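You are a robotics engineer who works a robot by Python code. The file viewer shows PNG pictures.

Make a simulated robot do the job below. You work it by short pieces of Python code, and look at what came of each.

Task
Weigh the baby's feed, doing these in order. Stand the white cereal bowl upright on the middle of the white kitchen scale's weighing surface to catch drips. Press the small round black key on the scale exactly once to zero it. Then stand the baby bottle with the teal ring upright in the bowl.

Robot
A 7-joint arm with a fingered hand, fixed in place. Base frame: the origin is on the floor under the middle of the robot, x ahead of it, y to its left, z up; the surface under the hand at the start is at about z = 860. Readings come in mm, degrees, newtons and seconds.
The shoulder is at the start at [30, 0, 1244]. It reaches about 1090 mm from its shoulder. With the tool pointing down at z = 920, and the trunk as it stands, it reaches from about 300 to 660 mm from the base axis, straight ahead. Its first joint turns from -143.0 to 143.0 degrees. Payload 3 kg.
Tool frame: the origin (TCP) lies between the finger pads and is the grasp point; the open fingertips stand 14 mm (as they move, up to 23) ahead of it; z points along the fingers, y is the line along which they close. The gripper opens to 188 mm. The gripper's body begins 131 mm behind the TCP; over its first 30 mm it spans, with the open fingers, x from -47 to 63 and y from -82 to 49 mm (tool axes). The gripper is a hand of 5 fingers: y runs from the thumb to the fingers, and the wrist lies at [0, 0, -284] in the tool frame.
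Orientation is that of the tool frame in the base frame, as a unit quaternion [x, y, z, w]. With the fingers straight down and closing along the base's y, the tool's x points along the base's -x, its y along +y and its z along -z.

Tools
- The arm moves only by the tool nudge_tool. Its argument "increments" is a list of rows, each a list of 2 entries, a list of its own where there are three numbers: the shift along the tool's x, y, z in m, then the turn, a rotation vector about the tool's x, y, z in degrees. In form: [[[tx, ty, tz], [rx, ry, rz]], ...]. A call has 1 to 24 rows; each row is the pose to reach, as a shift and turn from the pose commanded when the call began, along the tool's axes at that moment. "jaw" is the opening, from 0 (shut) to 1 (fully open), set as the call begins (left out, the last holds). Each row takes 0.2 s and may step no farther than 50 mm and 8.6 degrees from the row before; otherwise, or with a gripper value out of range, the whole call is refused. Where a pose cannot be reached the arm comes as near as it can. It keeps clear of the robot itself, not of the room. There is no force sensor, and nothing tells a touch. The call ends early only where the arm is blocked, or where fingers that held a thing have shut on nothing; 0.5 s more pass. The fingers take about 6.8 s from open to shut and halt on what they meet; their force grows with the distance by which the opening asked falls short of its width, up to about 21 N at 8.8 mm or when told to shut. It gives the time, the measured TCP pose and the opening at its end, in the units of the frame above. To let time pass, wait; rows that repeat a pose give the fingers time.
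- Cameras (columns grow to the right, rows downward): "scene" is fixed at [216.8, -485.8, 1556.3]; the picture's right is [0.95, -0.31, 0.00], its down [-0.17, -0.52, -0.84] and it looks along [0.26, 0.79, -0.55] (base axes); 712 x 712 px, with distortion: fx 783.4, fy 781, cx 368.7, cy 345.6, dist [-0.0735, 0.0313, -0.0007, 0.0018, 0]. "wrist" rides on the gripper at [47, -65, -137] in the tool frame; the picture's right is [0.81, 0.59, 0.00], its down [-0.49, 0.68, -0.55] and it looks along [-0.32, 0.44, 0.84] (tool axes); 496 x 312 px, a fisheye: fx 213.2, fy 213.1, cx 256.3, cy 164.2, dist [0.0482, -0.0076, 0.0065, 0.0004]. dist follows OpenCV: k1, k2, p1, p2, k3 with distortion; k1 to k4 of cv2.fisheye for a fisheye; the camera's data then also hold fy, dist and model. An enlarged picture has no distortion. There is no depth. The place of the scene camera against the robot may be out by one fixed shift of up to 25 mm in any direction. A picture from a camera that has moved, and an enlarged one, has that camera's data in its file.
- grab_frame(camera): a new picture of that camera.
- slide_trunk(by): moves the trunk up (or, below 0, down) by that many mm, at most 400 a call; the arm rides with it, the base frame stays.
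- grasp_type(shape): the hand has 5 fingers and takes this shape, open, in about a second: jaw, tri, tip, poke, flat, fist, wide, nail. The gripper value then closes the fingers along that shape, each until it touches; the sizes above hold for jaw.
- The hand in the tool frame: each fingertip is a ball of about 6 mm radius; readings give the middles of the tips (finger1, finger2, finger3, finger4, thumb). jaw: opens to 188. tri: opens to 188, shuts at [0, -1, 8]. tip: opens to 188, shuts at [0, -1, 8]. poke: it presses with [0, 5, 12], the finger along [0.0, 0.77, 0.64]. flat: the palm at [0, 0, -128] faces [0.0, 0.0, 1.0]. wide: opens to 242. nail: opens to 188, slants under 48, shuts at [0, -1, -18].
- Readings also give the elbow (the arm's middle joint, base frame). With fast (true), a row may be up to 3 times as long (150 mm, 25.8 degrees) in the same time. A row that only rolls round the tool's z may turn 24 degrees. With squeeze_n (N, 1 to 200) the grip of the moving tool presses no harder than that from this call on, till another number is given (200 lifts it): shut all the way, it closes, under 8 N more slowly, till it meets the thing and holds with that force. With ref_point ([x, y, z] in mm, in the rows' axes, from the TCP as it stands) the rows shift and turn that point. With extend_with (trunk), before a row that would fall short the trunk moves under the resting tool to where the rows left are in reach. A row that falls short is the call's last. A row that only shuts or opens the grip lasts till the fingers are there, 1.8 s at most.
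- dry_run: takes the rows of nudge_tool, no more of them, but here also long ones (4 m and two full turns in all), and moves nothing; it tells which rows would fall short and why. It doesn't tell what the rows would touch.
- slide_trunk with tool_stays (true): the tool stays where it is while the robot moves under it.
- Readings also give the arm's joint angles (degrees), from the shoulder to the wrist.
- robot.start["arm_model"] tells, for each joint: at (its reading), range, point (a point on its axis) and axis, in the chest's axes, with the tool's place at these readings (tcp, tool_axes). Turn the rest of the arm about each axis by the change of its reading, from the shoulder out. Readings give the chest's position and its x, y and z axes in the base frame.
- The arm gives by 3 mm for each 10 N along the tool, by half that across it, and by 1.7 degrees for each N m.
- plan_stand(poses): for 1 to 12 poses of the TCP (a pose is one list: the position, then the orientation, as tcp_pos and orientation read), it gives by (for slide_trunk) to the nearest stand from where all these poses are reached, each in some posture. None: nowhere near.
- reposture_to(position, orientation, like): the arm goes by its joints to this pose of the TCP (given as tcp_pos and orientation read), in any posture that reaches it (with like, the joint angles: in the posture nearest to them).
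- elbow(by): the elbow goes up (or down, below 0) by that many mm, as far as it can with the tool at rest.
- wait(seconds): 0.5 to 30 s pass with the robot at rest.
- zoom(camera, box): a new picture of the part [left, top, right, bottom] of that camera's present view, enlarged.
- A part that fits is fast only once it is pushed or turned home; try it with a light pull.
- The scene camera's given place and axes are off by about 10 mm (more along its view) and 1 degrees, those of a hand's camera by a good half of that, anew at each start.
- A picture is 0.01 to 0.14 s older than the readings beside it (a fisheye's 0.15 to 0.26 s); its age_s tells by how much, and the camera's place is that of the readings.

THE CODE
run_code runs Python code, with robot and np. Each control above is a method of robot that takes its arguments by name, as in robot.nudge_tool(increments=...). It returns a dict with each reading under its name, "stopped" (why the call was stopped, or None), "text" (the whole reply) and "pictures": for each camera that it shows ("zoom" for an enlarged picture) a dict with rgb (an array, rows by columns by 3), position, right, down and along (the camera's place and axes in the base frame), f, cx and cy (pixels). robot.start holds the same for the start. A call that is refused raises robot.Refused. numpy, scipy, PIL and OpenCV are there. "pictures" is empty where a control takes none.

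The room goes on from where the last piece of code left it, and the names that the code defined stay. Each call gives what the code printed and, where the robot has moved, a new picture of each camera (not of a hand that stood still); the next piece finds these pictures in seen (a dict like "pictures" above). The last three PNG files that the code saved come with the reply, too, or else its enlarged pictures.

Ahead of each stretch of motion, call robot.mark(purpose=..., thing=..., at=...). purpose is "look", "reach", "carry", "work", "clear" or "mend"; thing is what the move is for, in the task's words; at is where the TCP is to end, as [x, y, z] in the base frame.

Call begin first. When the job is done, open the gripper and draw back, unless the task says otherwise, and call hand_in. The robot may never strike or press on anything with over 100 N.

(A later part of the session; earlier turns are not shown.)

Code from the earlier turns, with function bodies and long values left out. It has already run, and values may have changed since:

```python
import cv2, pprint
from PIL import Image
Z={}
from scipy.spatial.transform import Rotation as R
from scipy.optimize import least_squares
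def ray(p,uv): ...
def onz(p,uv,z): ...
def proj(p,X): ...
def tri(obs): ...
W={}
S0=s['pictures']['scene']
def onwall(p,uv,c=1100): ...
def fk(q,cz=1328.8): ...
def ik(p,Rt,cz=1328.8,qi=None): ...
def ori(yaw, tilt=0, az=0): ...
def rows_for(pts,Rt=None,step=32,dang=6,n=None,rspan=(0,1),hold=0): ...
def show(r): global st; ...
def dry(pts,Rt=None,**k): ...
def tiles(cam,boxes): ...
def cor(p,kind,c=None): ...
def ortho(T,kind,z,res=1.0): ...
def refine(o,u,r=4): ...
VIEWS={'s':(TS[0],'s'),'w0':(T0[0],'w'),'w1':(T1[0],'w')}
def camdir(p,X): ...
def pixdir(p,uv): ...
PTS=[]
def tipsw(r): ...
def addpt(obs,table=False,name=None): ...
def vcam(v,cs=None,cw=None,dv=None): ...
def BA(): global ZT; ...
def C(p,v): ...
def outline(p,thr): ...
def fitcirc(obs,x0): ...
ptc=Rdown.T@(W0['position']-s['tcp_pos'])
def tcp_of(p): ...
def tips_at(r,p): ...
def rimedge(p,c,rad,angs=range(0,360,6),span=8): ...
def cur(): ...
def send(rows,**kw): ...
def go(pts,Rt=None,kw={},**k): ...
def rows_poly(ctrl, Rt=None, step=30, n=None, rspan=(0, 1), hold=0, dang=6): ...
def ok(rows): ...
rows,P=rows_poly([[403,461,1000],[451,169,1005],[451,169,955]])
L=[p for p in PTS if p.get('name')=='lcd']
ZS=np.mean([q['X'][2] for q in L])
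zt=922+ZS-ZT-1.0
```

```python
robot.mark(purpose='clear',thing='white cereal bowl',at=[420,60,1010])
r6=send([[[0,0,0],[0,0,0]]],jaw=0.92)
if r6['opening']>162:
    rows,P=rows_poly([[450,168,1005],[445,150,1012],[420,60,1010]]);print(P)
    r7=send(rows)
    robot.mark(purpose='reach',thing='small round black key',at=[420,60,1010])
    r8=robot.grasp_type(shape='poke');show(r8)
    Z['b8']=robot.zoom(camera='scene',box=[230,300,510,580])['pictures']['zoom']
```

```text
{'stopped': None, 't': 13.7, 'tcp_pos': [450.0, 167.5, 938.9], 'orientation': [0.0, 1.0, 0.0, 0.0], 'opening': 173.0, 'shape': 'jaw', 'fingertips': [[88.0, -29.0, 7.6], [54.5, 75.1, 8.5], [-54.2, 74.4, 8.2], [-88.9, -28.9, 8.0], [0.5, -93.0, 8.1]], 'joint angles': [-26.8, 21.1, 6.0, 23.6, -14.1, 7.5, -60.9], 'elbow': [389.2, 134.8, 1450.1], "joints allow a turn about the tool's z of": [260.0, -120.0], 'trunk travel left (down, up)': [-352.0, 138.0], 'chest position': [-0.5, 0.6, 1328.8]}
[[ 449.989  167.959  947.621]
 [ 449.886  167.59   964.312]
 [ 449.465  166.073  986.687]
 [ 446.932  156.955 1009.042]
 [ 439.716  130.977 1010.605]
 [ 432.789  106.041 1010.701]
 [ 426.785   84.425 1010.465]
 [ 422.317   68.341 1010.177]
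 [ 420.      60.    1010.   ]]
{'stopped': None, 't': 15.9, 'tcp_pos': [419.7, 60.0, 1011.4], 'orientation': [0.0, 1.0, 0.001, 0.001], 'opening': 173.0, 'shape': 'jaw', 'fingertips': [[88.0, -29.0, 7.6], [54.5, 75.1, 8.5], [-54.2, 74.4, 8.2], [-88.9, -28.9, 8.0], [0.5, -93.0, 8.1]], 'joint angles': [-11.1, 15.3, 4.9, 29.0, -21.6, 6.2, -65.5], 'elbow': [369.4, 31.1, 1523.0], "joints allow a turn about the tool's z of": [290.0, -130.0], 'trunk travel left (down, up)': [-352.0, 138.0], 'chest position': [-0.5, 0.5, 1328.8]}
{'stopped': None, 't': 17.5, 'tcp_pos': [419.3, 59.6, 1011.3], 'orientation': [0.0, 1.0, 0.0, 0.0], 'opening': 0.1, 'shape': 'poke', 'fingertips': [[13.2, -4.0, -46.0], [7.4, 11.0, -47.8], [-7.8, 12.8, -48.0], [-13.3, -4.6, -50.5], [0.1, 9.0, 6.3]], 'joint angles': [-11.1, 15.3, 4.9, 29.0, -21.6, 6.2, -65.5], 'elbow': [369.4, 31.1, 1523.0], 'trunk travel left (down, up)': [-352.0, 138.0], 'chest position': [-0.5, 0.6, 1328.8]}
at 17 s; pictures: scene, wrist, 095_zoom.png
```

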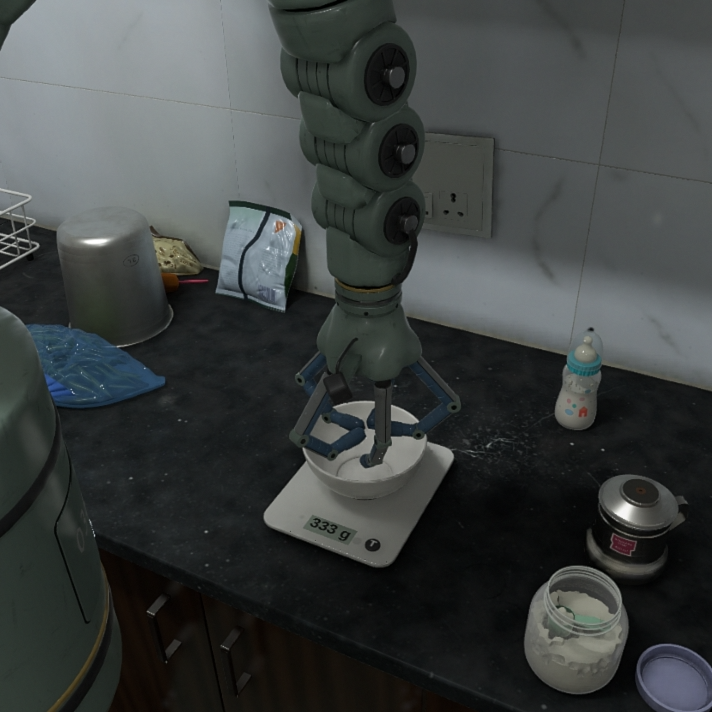

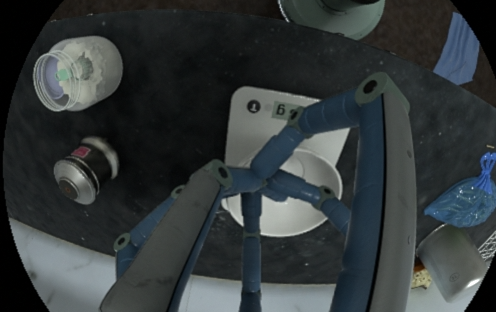

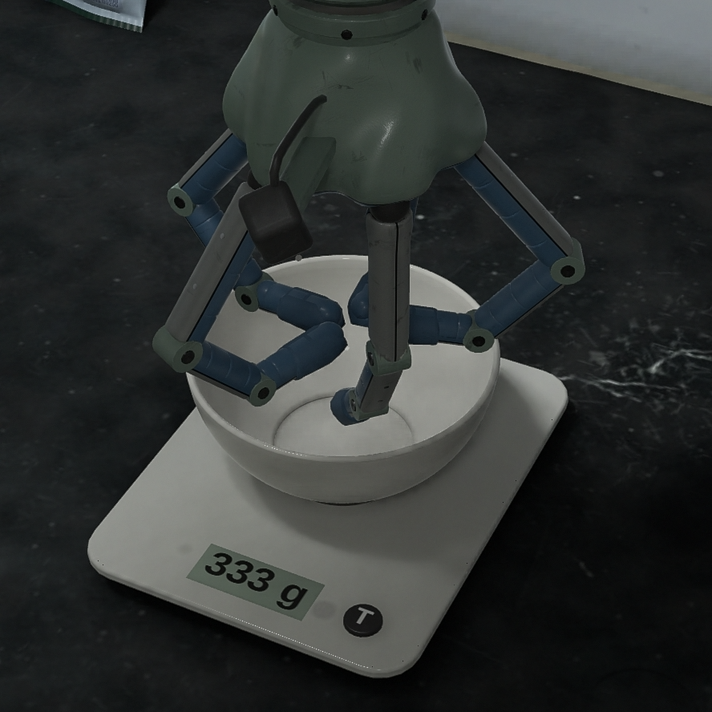

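```python
W8=robot.grab_frame(camera='wrist')['pictures']['wrist'];VIEWS['w8']=(W8,'w')
t8,R8=tcp_of(W8);print(t8)
pz=C(Z['b8'],'s')
def inplane(uv,ang,off):
    u=R8@np.array([np.cos(np.radians(ang)),np.sin(np.radians(ang)),0]);n=np.cross(u,R8[:,2])
    if n@(pz['position']-t8)<0:n=-n
    d=ray(pz,uv)[0];X=pz['position']+d*((t8+n*off-pz['position'])@n)/(d@n)
    return round(float((X-t8)@u),1),round(float((X-t8)@R8[:,2]),1)
print('f1',inplane((187,357),-18,8),inplane((263,393),-18,7))
print('f4',inplane((568,271),198,8),inplane((479,341),198,7),inplane((465,150),198,0))
print('f2',inplane((179,201),54,8),inplane((246,298),54,7))
print(proj(pz,tips_at(r8,W8)))
eb=np.array([[186,355],[200,313],[300,258],[350,255],[400,263],[450,285],[485,315],[500,348]])
W['b8']=robot.zoom(camera='wrist',box=[200,78,370,248])['pictures']['zoom']
ew=rimedge(C(W['b8'],'w8'),[451,169,946.5],75,angs=list(range(0,30,5))+list(range(50,100,5))+list(range(125,165,5)),span=6)
eb=rimedge(pz,[451,169,946.5],75,angs=list(range(15,50,5))+list(range(75,95,5)),span=6)
print(fitcirc([(pz,eb),(C(W['b8'],'w8'),ew)],[450,168,947,75]))
im=cv2.resize(W['b8']['rgb'],None,fx=2,fy=2)
for u in list(ew)+list(proj(C(W['b8'],'w8'),[[423.7,65.1,880.5],tips_at(r8,W8)[4]])): cv2.circle(im,tuple(int(x*2) for x in u),2,(255,0,0),1)
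Image.fromarray(im).save('a.png')
z=robot.zoom(camera='scene',box=[320,385,430,495])['pictures']['zoom'];im=z['rgb'].copy()
for u in proj(C(z,'s'),tips_at(r8,W8)): cv2.circle(im,tuple(int(x) for x in u),3,(255,0,0),1)
Image.fromarray(im).save('b.png')
```

```text
[ 419.276   61.542 1009.742]
f1 (83.8, -76.5) (50.3, -40.5)
f4 (81.6, -76.6) (48.5, -41.2) (40.7, -128.4)
f2 (82.2, -76.1) (50.0, -39.8)
[[328.119 335.13 ]
 [329.882 305.793]
 [364.167 294.918]
 [391.89  313.134]
 [348.853 406.576]]
(array([445.913, 159.209, 957.276,  72.322]), np.float64(1.6252504975841566))
at 17 s; pictures: a.png, b.png
```

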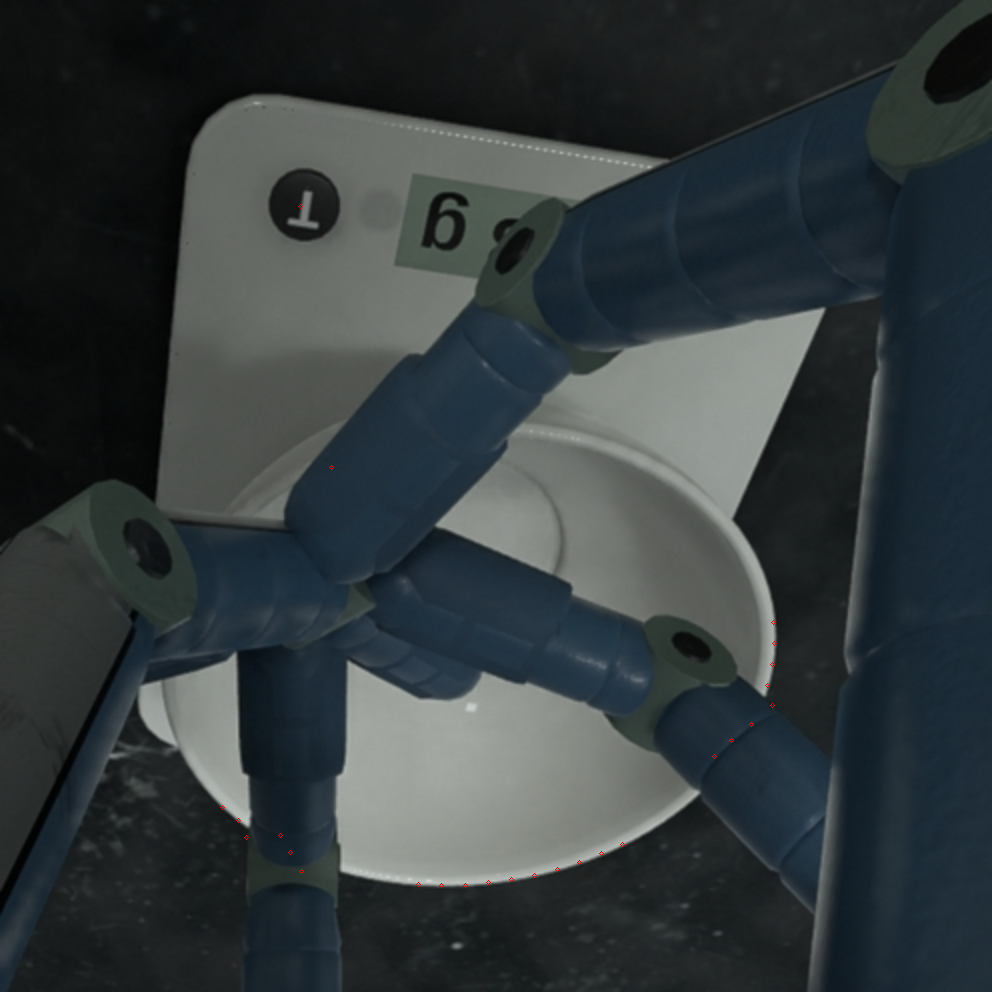

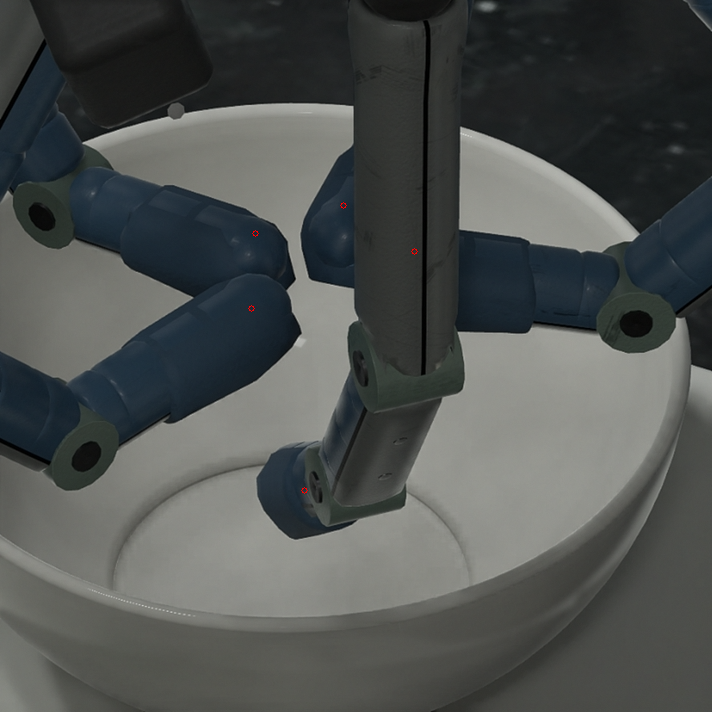

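```python
pw=C(W['b8'],'w8')
ee=np.array([[775,640],[745,533],[650,452],[540,424],[464,886],[580,863],[660,821],[238,821],[175,735],[162,690],[280,458]])/2
Pp=onz(pw,ee,946.5)[:,:2]
f=least_squares(lambda x:np.linalg.norm(Pp-x[:2],axis=1)-x[2],[450,168,75]);print(f.x,f.fun)
BC=f.x[:2];KEY=np.array([423.6,65.2,880.6])
def poke_pts():
    out=[]
    for a in (-18,54,126,198):
        u=np.array([np.cos(np.radians(a)),np.sin(np.radians(a)),0])
        ch=[r*u+[0,0,z] for r,z in [(39,-130),(83,-76),(50,-40),(14,-48)]]
        for A,B in zip(ch,ch[1:]): out+=list(np.linspace(A,B,12))
    ch=[np.array([0,y,z]) for y,z in [(-39,-130),(-44,-61),(-20,-17),(9,6.3)]]
    for A,B in zip(ch,ch[1:]): out+=list(np.linspace(A,B,12))
    return np.array(out)
prof=np.array([[33,879],[35,886],[50,897],[62,912],[70,928],[75,946],[73,949]]);prof=np.vstack([np.linspace(a,b,10) for a,b in zip(prof,prof[1:])])
def bowlclear(P):
    rz=np.c_[np.linalg.norm(P[:,:2]-BC,axis=1),P[:,2]];return np.linalg.norm(rz[:,None]-prof,axis=2).min()
az=np.degrees(np.arctan2(*(BC-KEY[:2])[::-1]));print(az,np.linalg.norm(BC-KEY[:2]))
TH=np.array([0,9,6.3])
for tl in (15,18,20,22,25,30):
    Rk=ori(az-90,tl,az);tc=KEY+[0,0,3]-Rk@TH
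    print(tl,tc,bowlclear(poke_pts()@Rk.T+tc)-10,'cam',Rk@ptc+tc)
print('jar',tri([(C(S0,'s'),[584,597]),(C(W8,'w8'),[57,81])]),'mixer',tri([(C(S0,'s'),[640,491]),(C(W8,'w8'),[66,189])]))
```

```text
[449.293 169.358  76.015] [-0.56  -0.209 -0.051 -1.109  1.11   0.704 -0.442  0.133 -1.403 -1.249
  3.075]
76.14316204273021 107.27981275388805
15 [421.127  55.177 887.356] 6.342477455064952 cam [ 351.182  -29.207 1001.402]
18 [421.084  54.999 886.811] 9.608452631563864 cam [349.741 -35.048 995.536]
20 [421.058  54.897 886.442] 11.818177330458443 cam [348.823 -38.773 991.453]
22 [421.036  54.807 886.07 ] 14.04383035539038 cam [347.938 -42.357 987.24 ]
25 [421.009  54.696 885.506] 17.170862999391634 cam [346.68  -47.46  980.684]
30 [420.979  54.574 884.556] 22.44556546879744 cam [344.77  -55.203 969.176]
jar (array([ 566.783, -126.553,  951.682]), [1.8, 1.8]) mixer (array([690.885, -35.454, 968.453]), [0.2, 0.2])
at 17 s; pictures: none, as the robot has not moved
```

```python
Rk=ori(az-90,22,az)
hov=KEY+[0,0,22]-Rk@TH
rows,P=rows_poly([hov],Rk,n=9,rspan=(0,0.75))
p0,R0=cur()
for rw,p in zip(rows,P):
    Rr=R0@R.from_rotvec(rw[1],degrees=True).as_matrix();print(p,np.linalg.norm(rw[1]).round(1),(bowlclear(poke_pts()@Rr.T+p)-10).round(1))
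cl=min(bowlclear(poke_pts()@(R0@R.from_rotvec(rw[1],degrees=True).as_matrix()).T+p)-10 for rw,p in zip(rows,P))
if cl>10 and ok(rows):
    robot.mark(purpose='reach',thing='small round black key',at=[float(x) for x in hov])
    r9=send(rows)
    Z['k9']=robot.zoom(camera='scene',box=[305,480,425,600])['pictures']['zoom']
    W['k9']=robot.zoom(camera='wrist',box=[200,110,310,220])['pictures']['zoom']
    print(tcp_of(W['k9'])[0],tips_at(r9,W['k9'])[4])
```

```text
[ 420.051   59.742 1004.789] 1.7 48.9
[420.151  59.245 994.743] 5.0 41.1
[420.284  58.577 981.241] 9.5 31.9
[420.438  57.806 965.667] 14.6 23.9
[420.598  57.001 949.402] 20.0 20.5
[420.752  56.23  933.828] 25.1 23.8
[420.886  55.562 920.327] 26.0 25.2
[420.985  55.065 910.28 ] 26.0 19.7
[421.036  54.807 905.07 ] 26.0 17.3
every row is in reach
fingertips at the last pose, as now bent (base frame): [[404.0, 37.0, 946.0], [412.0, 49.0, 953.0], [427.0, 46.0, 954.0], [429.0, 28.0, 949.0], [424.0, 65.0, 903.0]]
{'stopped': None, 't': 19.7, 'tcp_pos': [420.8, 53.7, 907.1], 'orientation': [0.117, 0.974, 0.193, 0.022], 'opening': 0.1, 'shape': 'poke', 'fingertips': [[15.2, -5.4, -50.9], [8.1, 13.1, -50.6], [-9.2, 12.6, -51.7], [-15.1, -5.4, -50.9], [-1.0, -0.1, 8.0]], 'joint angles': [-12.7, 21.1, 35.0, 26.0, -36.0, 4.4, -91.9], 'elbow': [341.3, -125.5, 1387.5], "joints allow a turn about the tool's z of": [350.0, -80.0], 'trunk travel left (down, up)': [-352.0, 138.0], 'chest position': [-0.5, 0.5, 1328.8]}
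[423.458  55.088 907.09 ] [425.108  57.699 899.642]
at 20 s; pictures: scene, wrist, 102_zoom.png, 103_zoom.png
```

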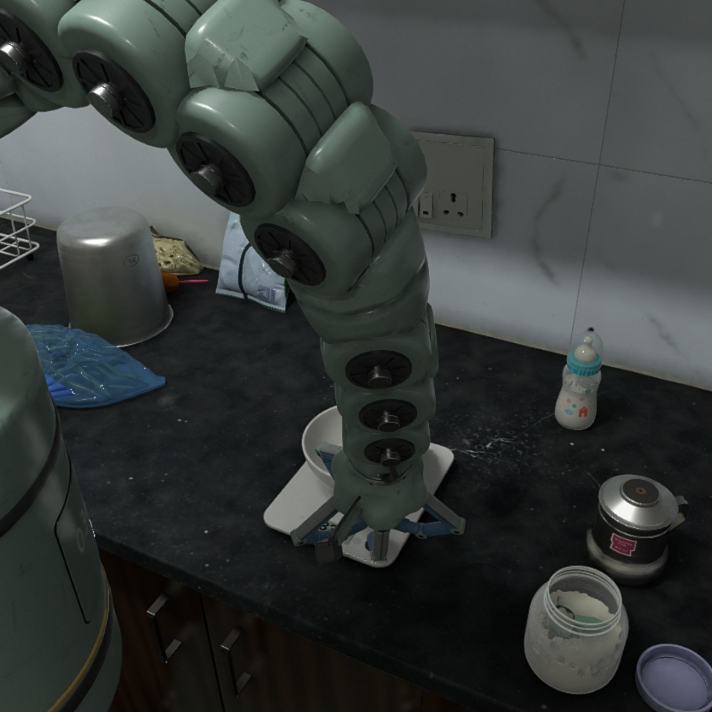

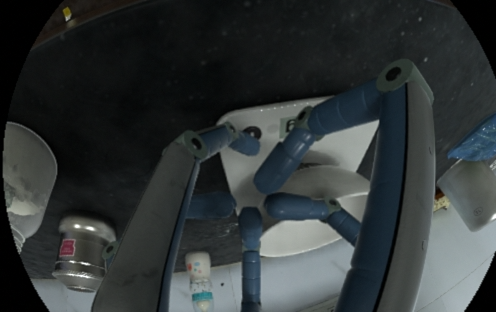

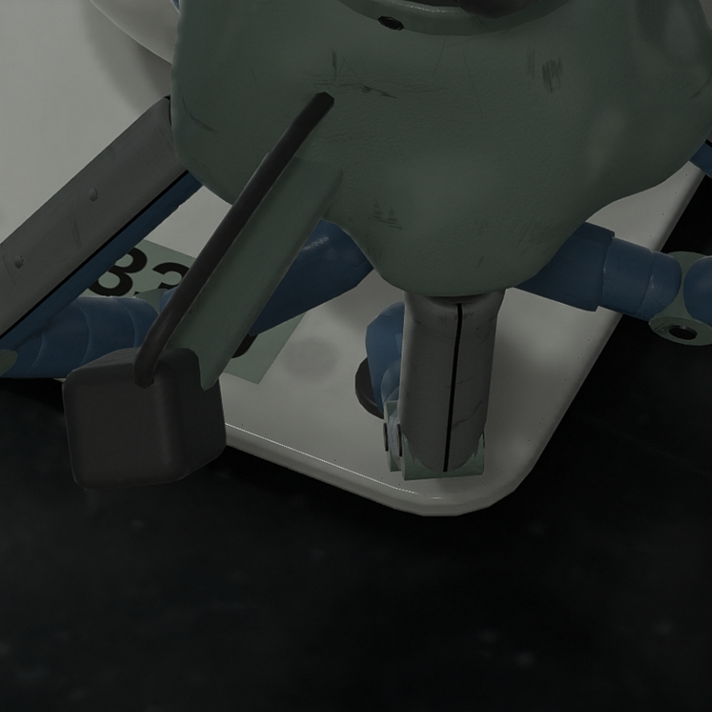

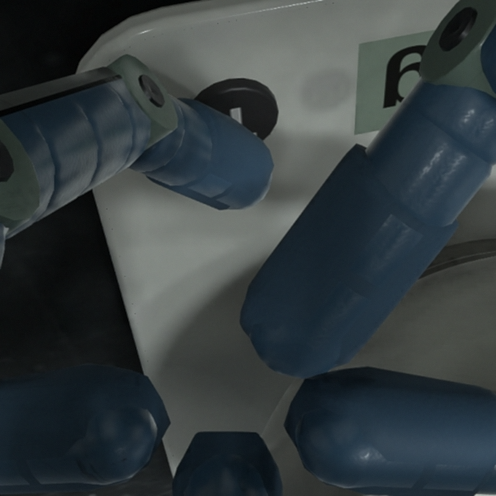

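```python
VIEWS['w9']=(W['k9'],'w')
pk=C(W['k9'],'w9');tp=tips_at(r9,W['k9'])
print('key seen',onz(pk,[236,110],880.6),'lcd corner',onz(pk,[[355,135],[359,43]],878.6),L[1]['X'],L[2]['X'])
im=cv2.resize(W['k9']['rgb'],None,fx=2,fy=2,interpolation=cv2.INTER_CUBIC);im=(255*(im/255.)**0.6).astype(np.uint8)
aa=np.radians(np.arange(0,360,20));ring=np.c_[np.cos(aa),np.sin(aa),0*aa]
for u in proj(pk,np.vstack([tp,KEY+10*ring,[KEY]])): cv2.circle(im,tuple(int(x*2) for x in u),2,(255,0,0),-1)
u=proj(pk,tp[4])[0];cv2.circle(im,tuple(int(x*2) for x in u),int(2*6*pk['f']/np.linalg.norm(tp[4]-pk['position'])),(0,255,0),1)
Image.fromarray(im).save('a.png')
W['bot9']=robot.zoom(camera='wrist',box=[165,240,237,312])['pictures']['zoom']
im=W['bot9']['rgb'].copy();pb=C(W['bot9'],'w9')
BT=np.array([773.4,205.4])
for u in proj(pb,[[*BT,z] for z in range(861,1011,10)]): cv2.circle(im,tuple(int(x) for x in u),2,(255,0,0),-1)
Image.fromarray(im).save('b.png')
im=Z['bottle']['rgb'].copy();pb=C(Z['bottle'],'s')
for z in range(860,1011,10):
    u=proj(pb,[*BT,z])[0];cv2.circle(im,tuple(int(x) for x in u),2,(255,0,0),-1)
    rt=np.cross(np.array([*BT,z])-pb['position'],[0,0,1]);rt/=np.linalg.norm(rt)
    for rr in (-30,-25,-20,20,25,30):
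        u=proj(pb,np.array([*BT,z])+rr*rt)[0];cv2.circle(im,tuple(int(x) for x in u),1,(255,255,0),-1)
    cv2.putText(im,str(z),(int(u[0])+20,int(u[1])),0,0.45,(255,255,0),1)
Image.fromarray(im).save('c.png')
```

```text
key seen [[423.511  62.658 880.6  ]] lcd corner [[416.664  91.424 878.6  ]
 [399.319  73.792 878.6  ]] [414.785  91.328 879.014] [397.996  74.457 878.221]
at 23 s; pictures: a.png, b.png, c.png
```

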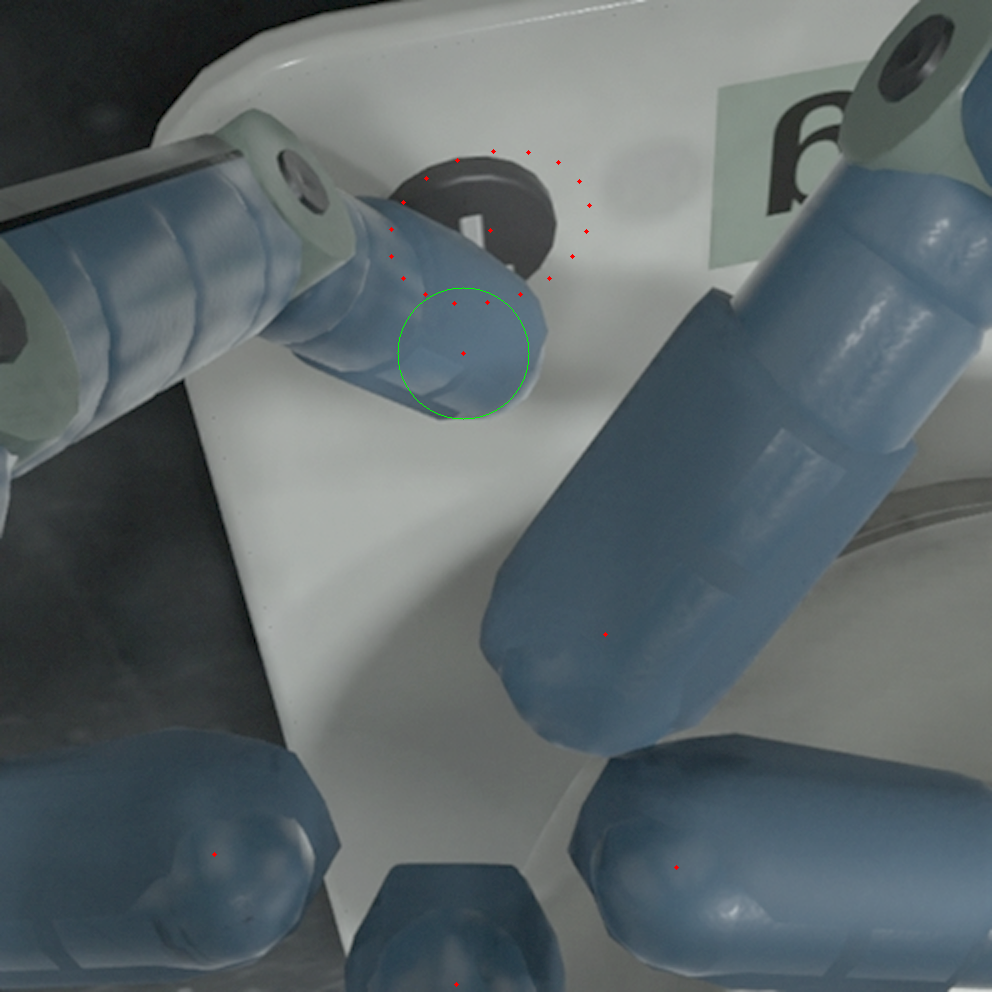

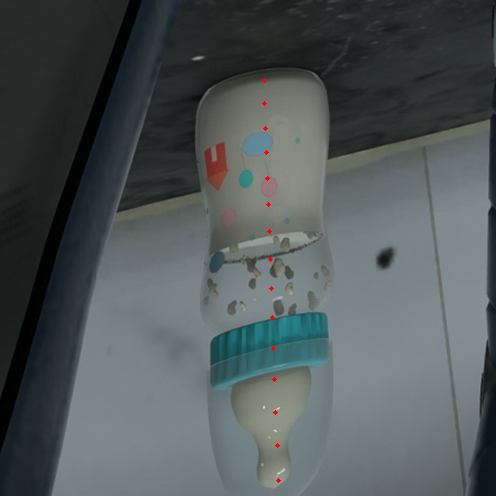

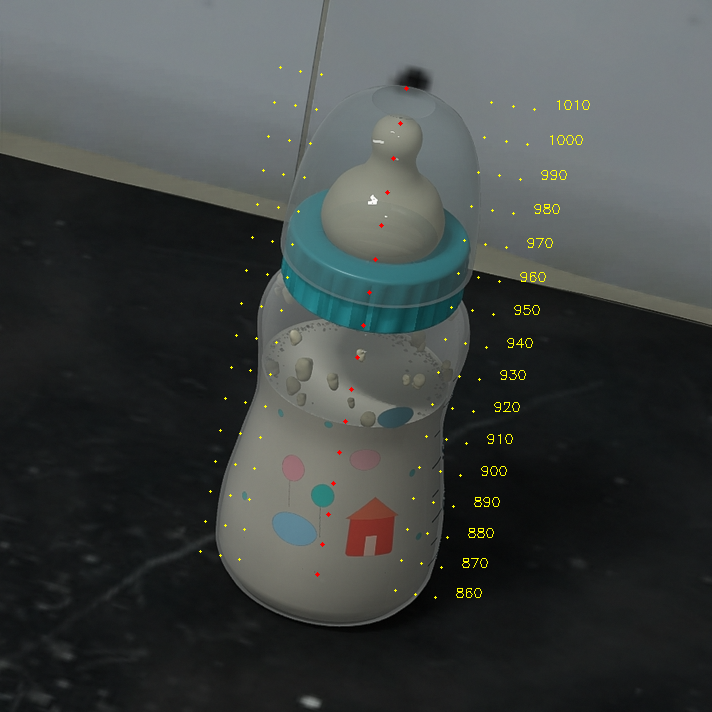

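```python
p0,_=cur()
tgt=p0+[1.2,5.5,-15.5]
robot.mark(purpose='work',thing='small round black key',at=[float(x) for x in tgt])
r10=go([p0+[1.2,5.5,0],p0+[1.2,5.5,-5],tgt],n=6)
Z['k10']=robot.zoom(camera='scene',box=[295,480,415,600])['pictures']['zoom']
W['k10']=robot.zoom(camera='wrist',box=[215,85,345,215])['pictures']['zoom']
print(tcp_of(W['k10'])[0],tips_at(r10,W['k10'])[4])
```

```text
{'stopped': None, 't': 25.2, 'tcp_pos': [422.5, 58.5, 890.5], 'orientation': [0.117, 0.974, 0.193, 0.023], 'opening': 0.1, 'shape': 'poke', 'fingertips': [[15.2, -5.4, -50.9], [8.1, 13.1, -50.6], [-9.2, 12.6, -51.7], [-15.1, -5.4, -50.9], [-0.9, 2.1, 6.6]], 'joint angles': [-15.8, 22.2, 35.4, 25.2, -21.4, 4.0, -105.3], 'elbow': [343.3, -112.7, 1372.0], "joints allow a turn about the tool's z of": [360.0, -70.0], 'trunk travel left (down, up)': [-352.0, 138.0], 'chest position': [-0.3, 0.4, 1328.7]}
[422.47   60.113 890.774] [424.396  64.205 885.452]
at 25 s; pictures: scene, wrist, 107_zoom.png, 108_zoom.png
```

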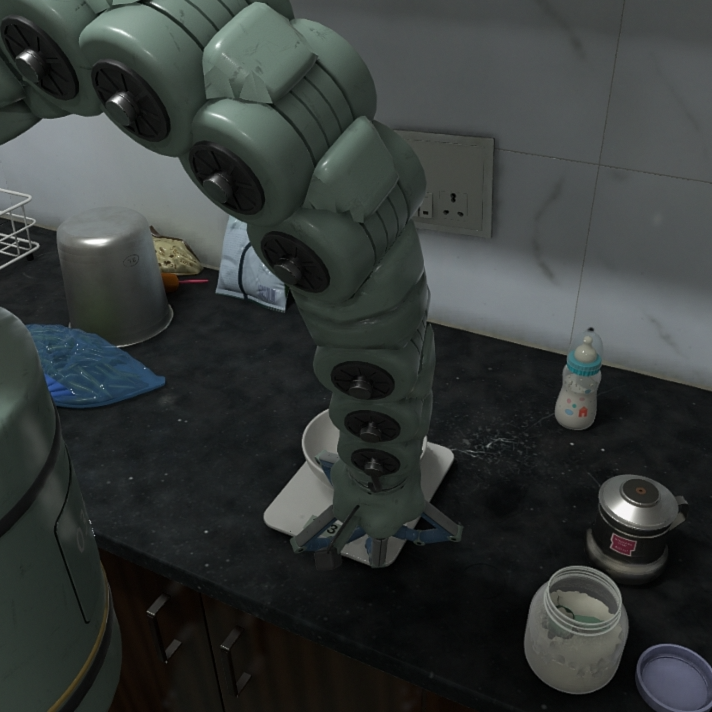

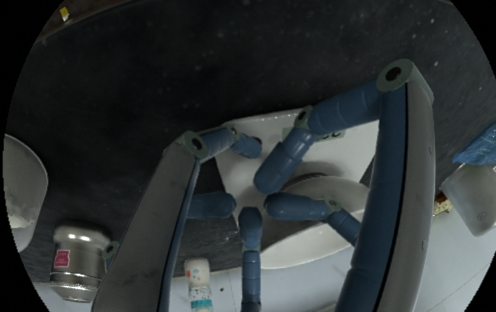

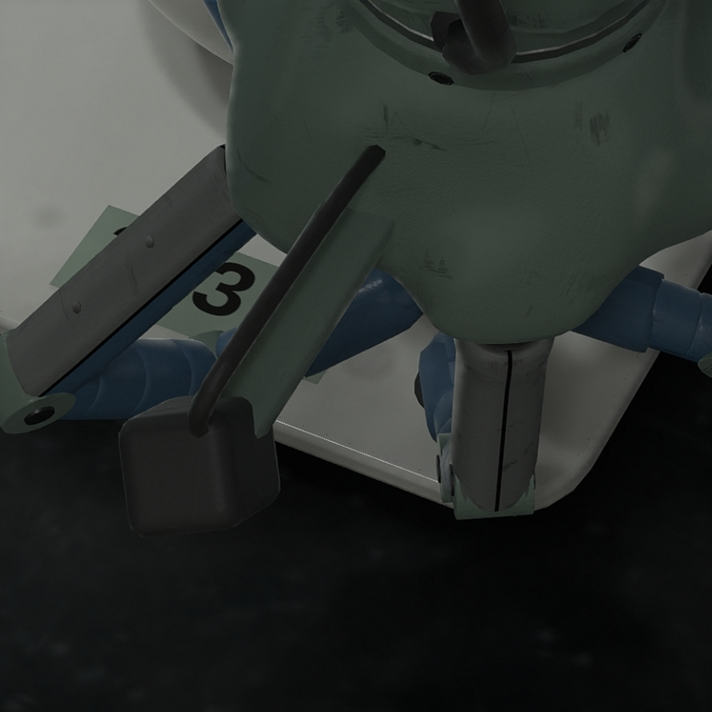

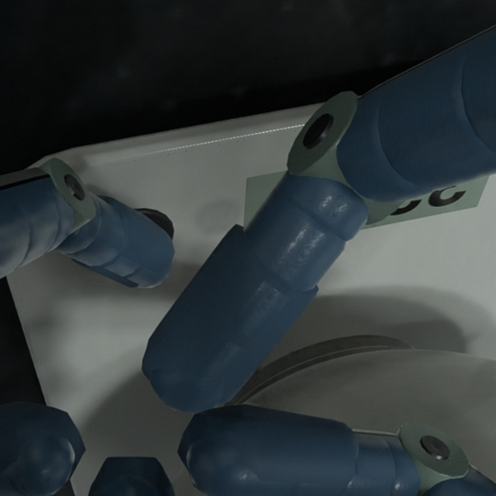

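```python
def keyview():
    a=robot.zoom(camera='wrist',box=[236,125,276,165])['pictures']['zoom']
    b=robot.zoom(camera='scene',box=[300,500,390,590])['pictures']['zoom']
    ia=cv2.resize(a['rgb'],(712,712),interpolation=cv2.INTER_CUBIC)
    Image.fromarray((255*(np.hstack([ia,b['rgb']])/255.)**0.55).astype(np.uint8)).save('a.png');return a,b
ka,kb=keyview()
```

```text
at 25 s; pictures: a.png
```

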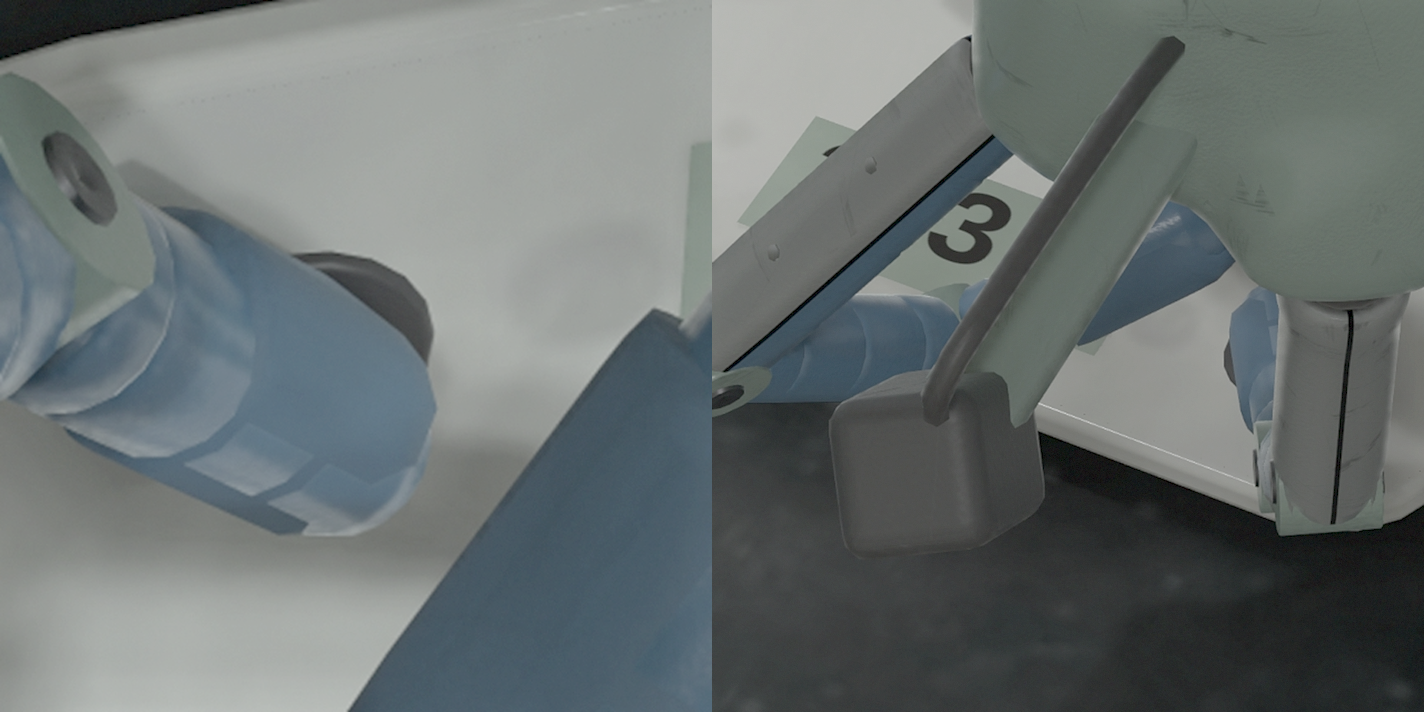

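```python
p0,_=cur();tgt=p0+[-0.2,-0.8,-1.6]
robot.mark(purpose='work',thing='small round black key',at=[float(x) for x in tgt])
r11=go([tgt],n=2)
ka2,kb2=keyview();print(tcp_of(ka2)[0],tips_at(r11,ka2)[4])
```

```text
{'stopped': None, 't': 26.3, 'tcp_pos': [422.7, 58.4, 890.4], 'orientation': [0.117, 0.974, 0.193, 0.023], 'opening': 0.1, 'shape': 'poke', 'fingertips': [[15.2, -5.4, -50.9], [8.1, 13.1, -50.6], [-9.2, 12.6, -51.7], [-15.1, -5.4, -50.9], [-0.4, 1.8, 6.7]], 'joint angles': [-14.9, 22.4, 34.2, 25.3, -16.5, 3.9, -109.0], 'elbow': [345.9, -110.0, 1373.2], "joints allow a turn about the tool's z of": [360.0, -70.0], 'trunk travel left (down, up)': [-352.0, 138.0], 'chest position': [-1.0, 0.6, 1328.9]}
[422.797  59.769 890.472] [424.178  63.753 884.949]
at 27 s; pictures: scene, wrist, a.png
```

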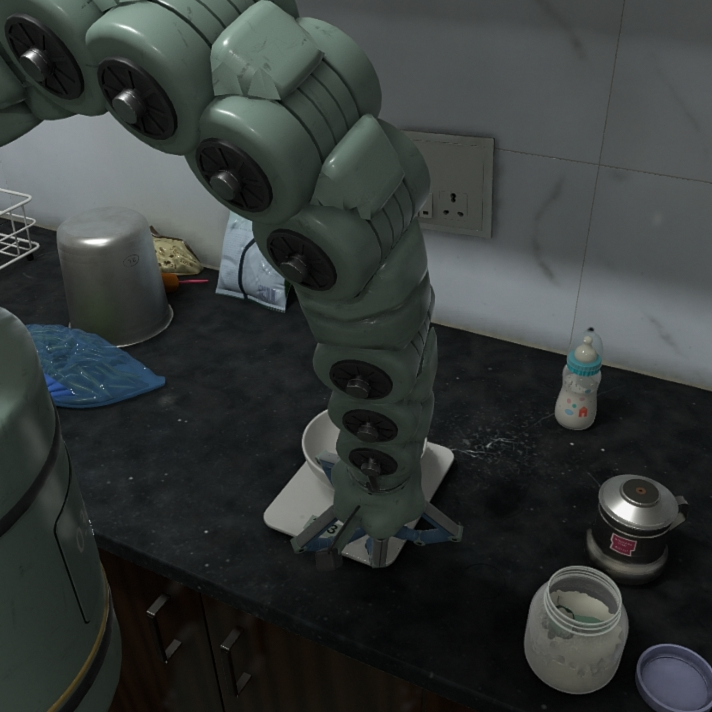

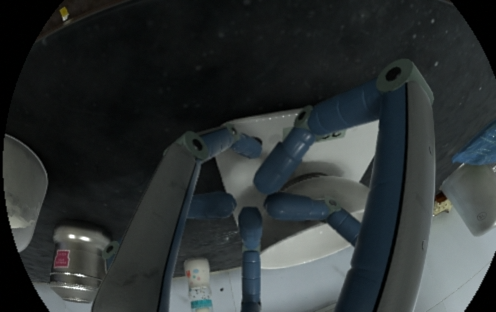

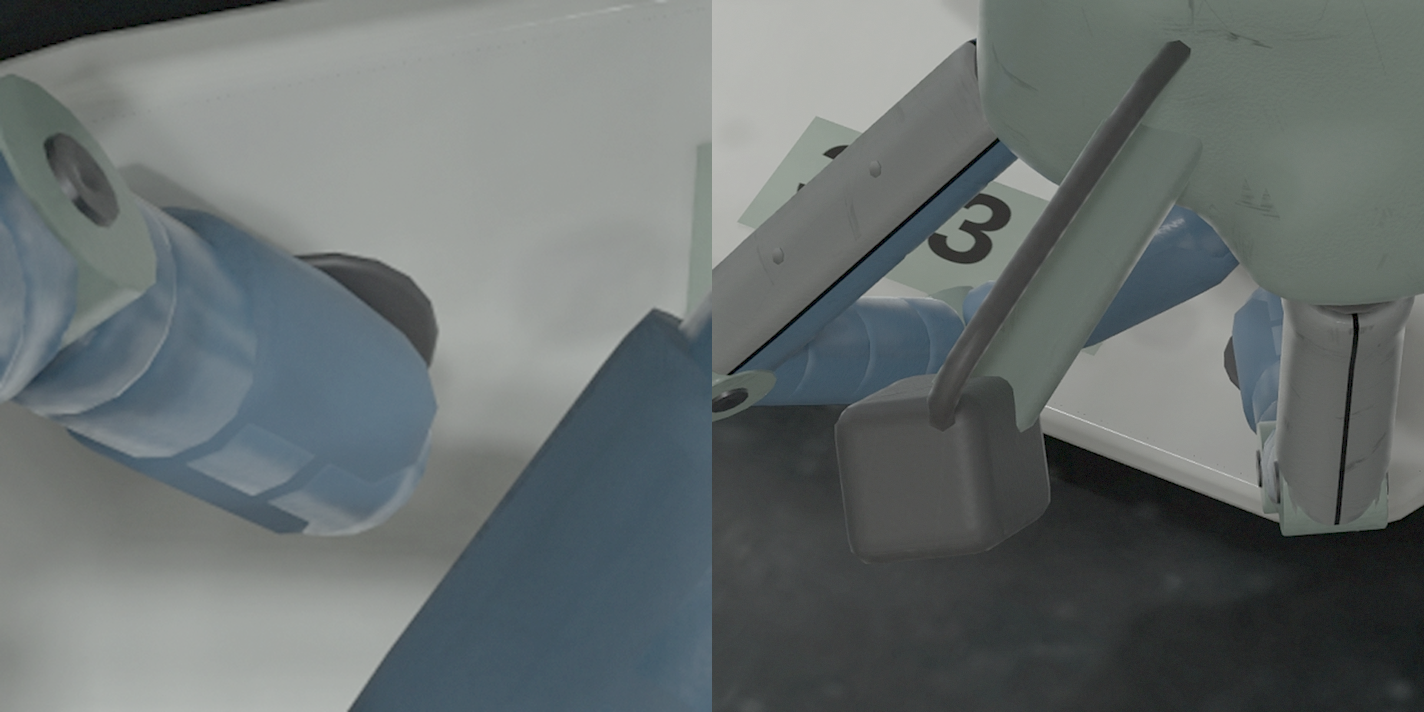

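```python
p0,_=cur();tgt=p0+[-0.5,-2,32]
robot.mark(purpose='clear',thing='small round black key',at=[float(x) for x in tgt])
r12=go([tgt],n=3)
Z['k12']=robot.zoom(camera='scene',box=[295,480,415,600])['pictures']['zoom']
W['k12']=robot.zoom(camera='wrist',box=[215,75,345,205])['pictures']['zoom']
```

```text
{'stopped': None, 't': 28.2, 'tcp_pos': [422.6, 57.7, 920.3], 'orientation': [0.118, 0.974, 0.191, 0.023], 'opening': 0.1, 'shape': 'poke', 'fingertips': [[15.2, -5.4, -50.9], [8.1, 13.1, -50.6], [-9.2, 12.6, -51.7], [-15.1, -5.4, -50.9], [0.5, -0.2, 8.2]], 'joint angles': [-5.0, 20.9, 26.4, 27.7, -16.2, 2.6, -102.3], 'elbow': [349.2, -119.8, 1405.1], "joints allow a turn about the tool's z of": [350.0, -100.0], 'trunk travel left (down, up)': [-352.0, 138.0], 'chest position': [-0.4, 0.7, 1328.9]}
at 29 s; pictures: scene, wrist, 117_zoom.png, 118_zoom.png
```

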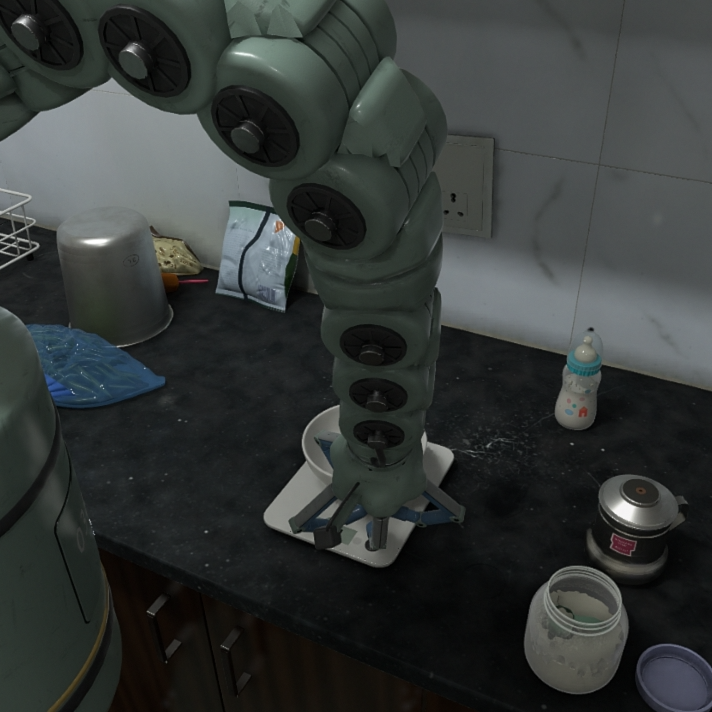

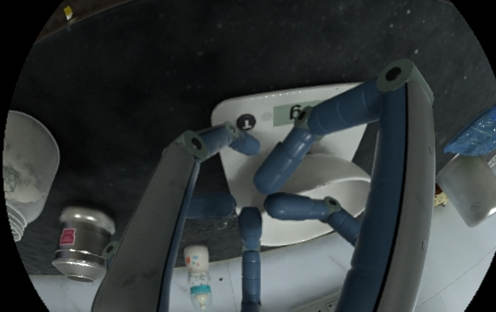

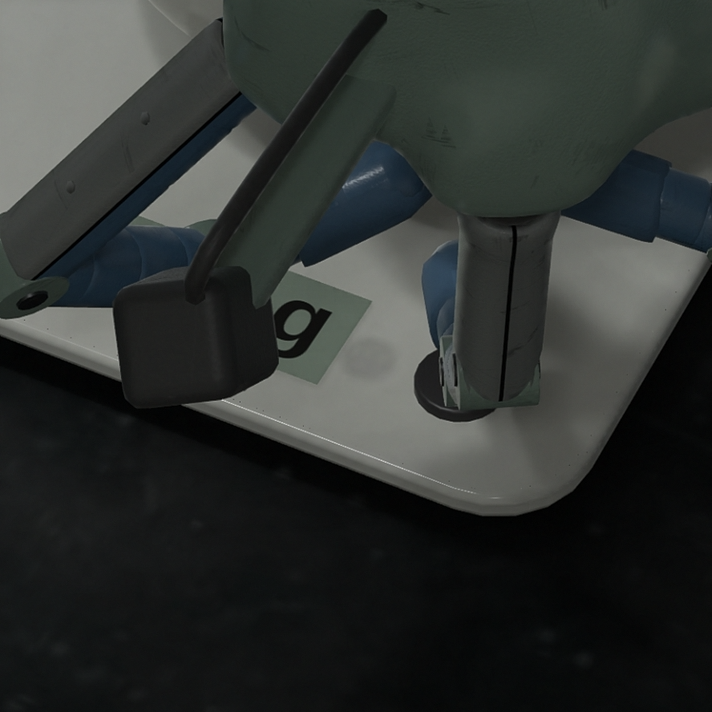

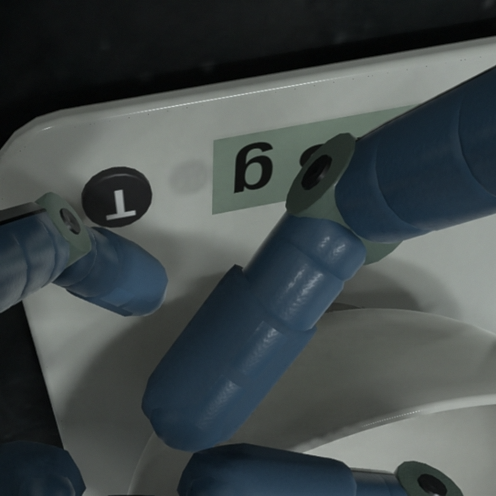

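```python
r13=robot.wait(seconds=2);show(r13)
Z['k13']=robot.zoom(camera='scene',box=[295,480,415,600])['pictures']['zoom']
ka3=robot.zoom(camera='wrist',box=[227,105,267,145])['pictures']['zoom']
ims=[]
for p in (ka2,ka3):
    pc=C(p,'w9');im=cv2.resize(p['rgb'],None,fx=2,fy=2,interpolation=cv2.INTER_CUBIC);im=(255*(im/255.)**0.5).astype(np.uint8)
    u=proj(pc,[KEY,KEY+[0,0,1]]);print('px per mm height',(u[1]-u[0])*2)
    ims.append(im[150:700,200:800])
Image.fromarray(np.hstack(ims)).save('a.png');Image.fromarray(Z['k13']['rgb']).save('b.png')
```

```text
{'stopped': None, 't': 31.3, 'tcp_pos': [422.1, 57.8, 920.7], 'orientation': [0.116, 0.974, 0.191, 0.023], 'opening': 0.1, 'shape': 'poke', 'fingertips': [[15.2, -5.4, -50.9], [8.1, 13.1, -50.6], [-9.2, 12.6, -51.7], [-15.1, -5.4, -50.9], [0.3, -0.7, 8.0]], 'joint angles': [-5.0, 20.8, 26.4, 27.7, -16.2, 2.7, -102.3], 'elbow': [353.4, -122.8, 1404.4], 'trunk travel left (down, up)': [-352.0, 138.0], 'chest position': [-0.5, 0.6, 1328.9]}
px per mm height [ 4.661 15.749]
px per mm height [ 3.81 12.67]
at 32 s; pictures: scene, wrist, a.png, b.png
```

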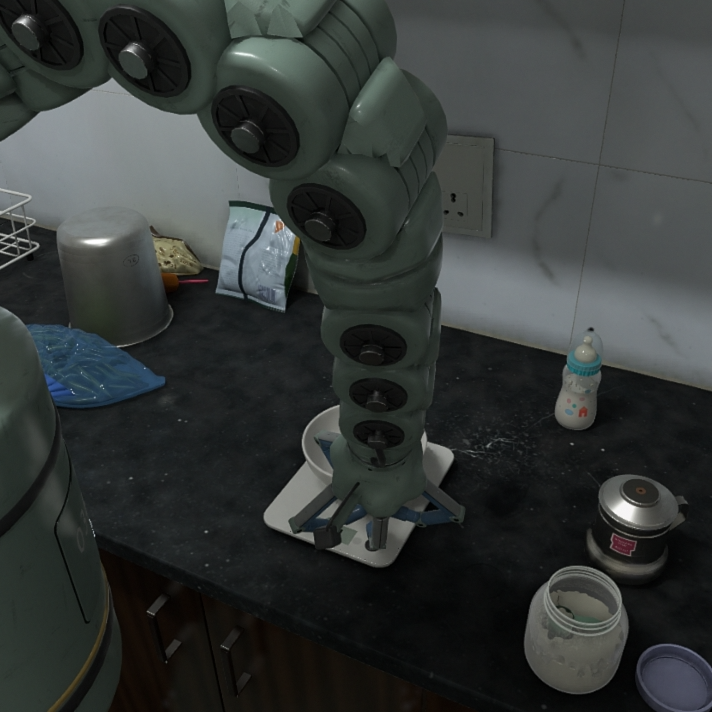

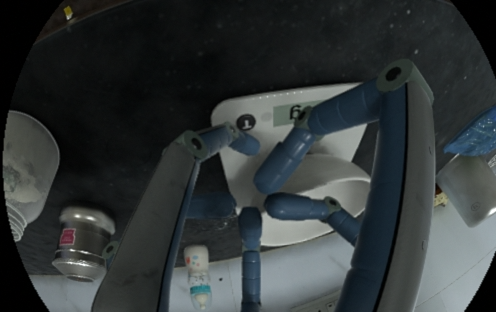

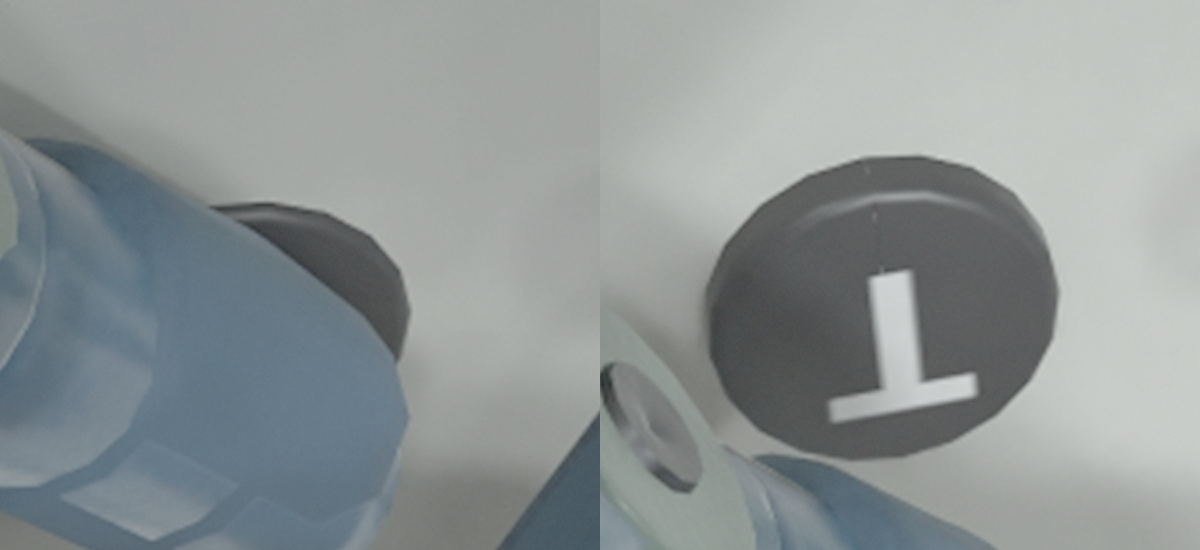

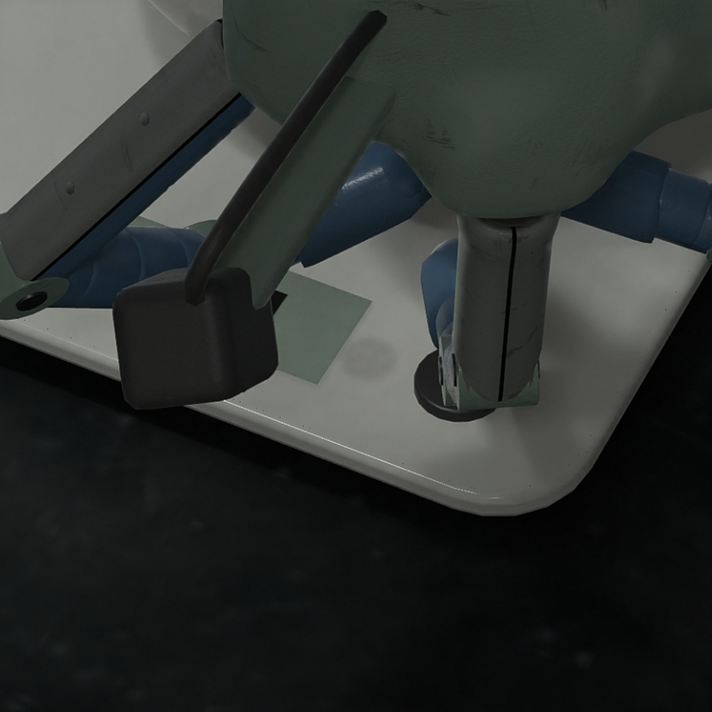

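```python
W['bot13']=robot.zoom(camera='wrist',box=[163,238,237,312])['pictures']['zoom']
print(tri([(C(Z['bottle'],'s'),[397,137]),(C(W['bot9'],'w9'),[274,470]),(C(W['bottle'],'w0'),[222,293])]))
BT=np.array([773.3,204.0]);azb=np.degrees(np.arctan2(BT[1],BT[0]-30))
for tl in (20,22,24,26,28,30):
    Rb=ori(azb-18,tl,azb);gp=np.array([*BT,938])-Rb@[0,0,8];hv=gp-Rb@[0,0,125]
    p0,R0=cur()
    rv=list(map(float,R.from_matrix(R0.T@Rb).as_rotvec(degrees=True)))
    rows,P=rows_poly([p0+[5,-5,110],hv],Rb,n=12,rspan=(0.15,1))
    put=np.array([*BC,938+25])-Rb@[0,0,8]
    rows+=[[list(map(float,R0.T@(p-p0)/1000)),rv] for p in (gp,gp+[-20,0,120],put+[0,0,100],put)]
    print(tl,gp,robot.dry_run(increments=rows)['text'].split('fingertips')[0])
```

```text
(array([773.213, 204.796, 996.843]), [0.4, 1.4, 1.0])
20 [770.661 203.276 945.518] would fall short: row 13, 14 (row 13: joint 2 at its end (1 is at the shoulder); short by 30.0 mm and 0.0 degrees; another posture of the arm reaches the last pose; with extend_with the robot looks for a place from which the rows are in reach)

22 [770.41  203.207 945.417] would fall short: row 13 (row 13: joint 2 at its end (1 is at the shoulder); short by 11.0 mm and 0.0 degrees; another posture of the arm reaches the last pose; with extend_with the robot looks for a place from which the rows are in reach)

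24 [770.162 203.139 945.308] every row is in reach

26 [769.918 203.072 945.19 ] every row is in reach

28 [769.678 203.006 945.064] every row is in reach

30 [769.443 202.941 944.928] would fall short: row 15 (row 15: joint 4 at its end (1 is at the shoulder); short by 9.0 mm and 0.0 degrees; another posture of the arm reaches the last pose; with extend_with the robot looks for a place from which the rows are in reach)
at 33 s; pictures: scene, wrist, 124_zoom.png
```

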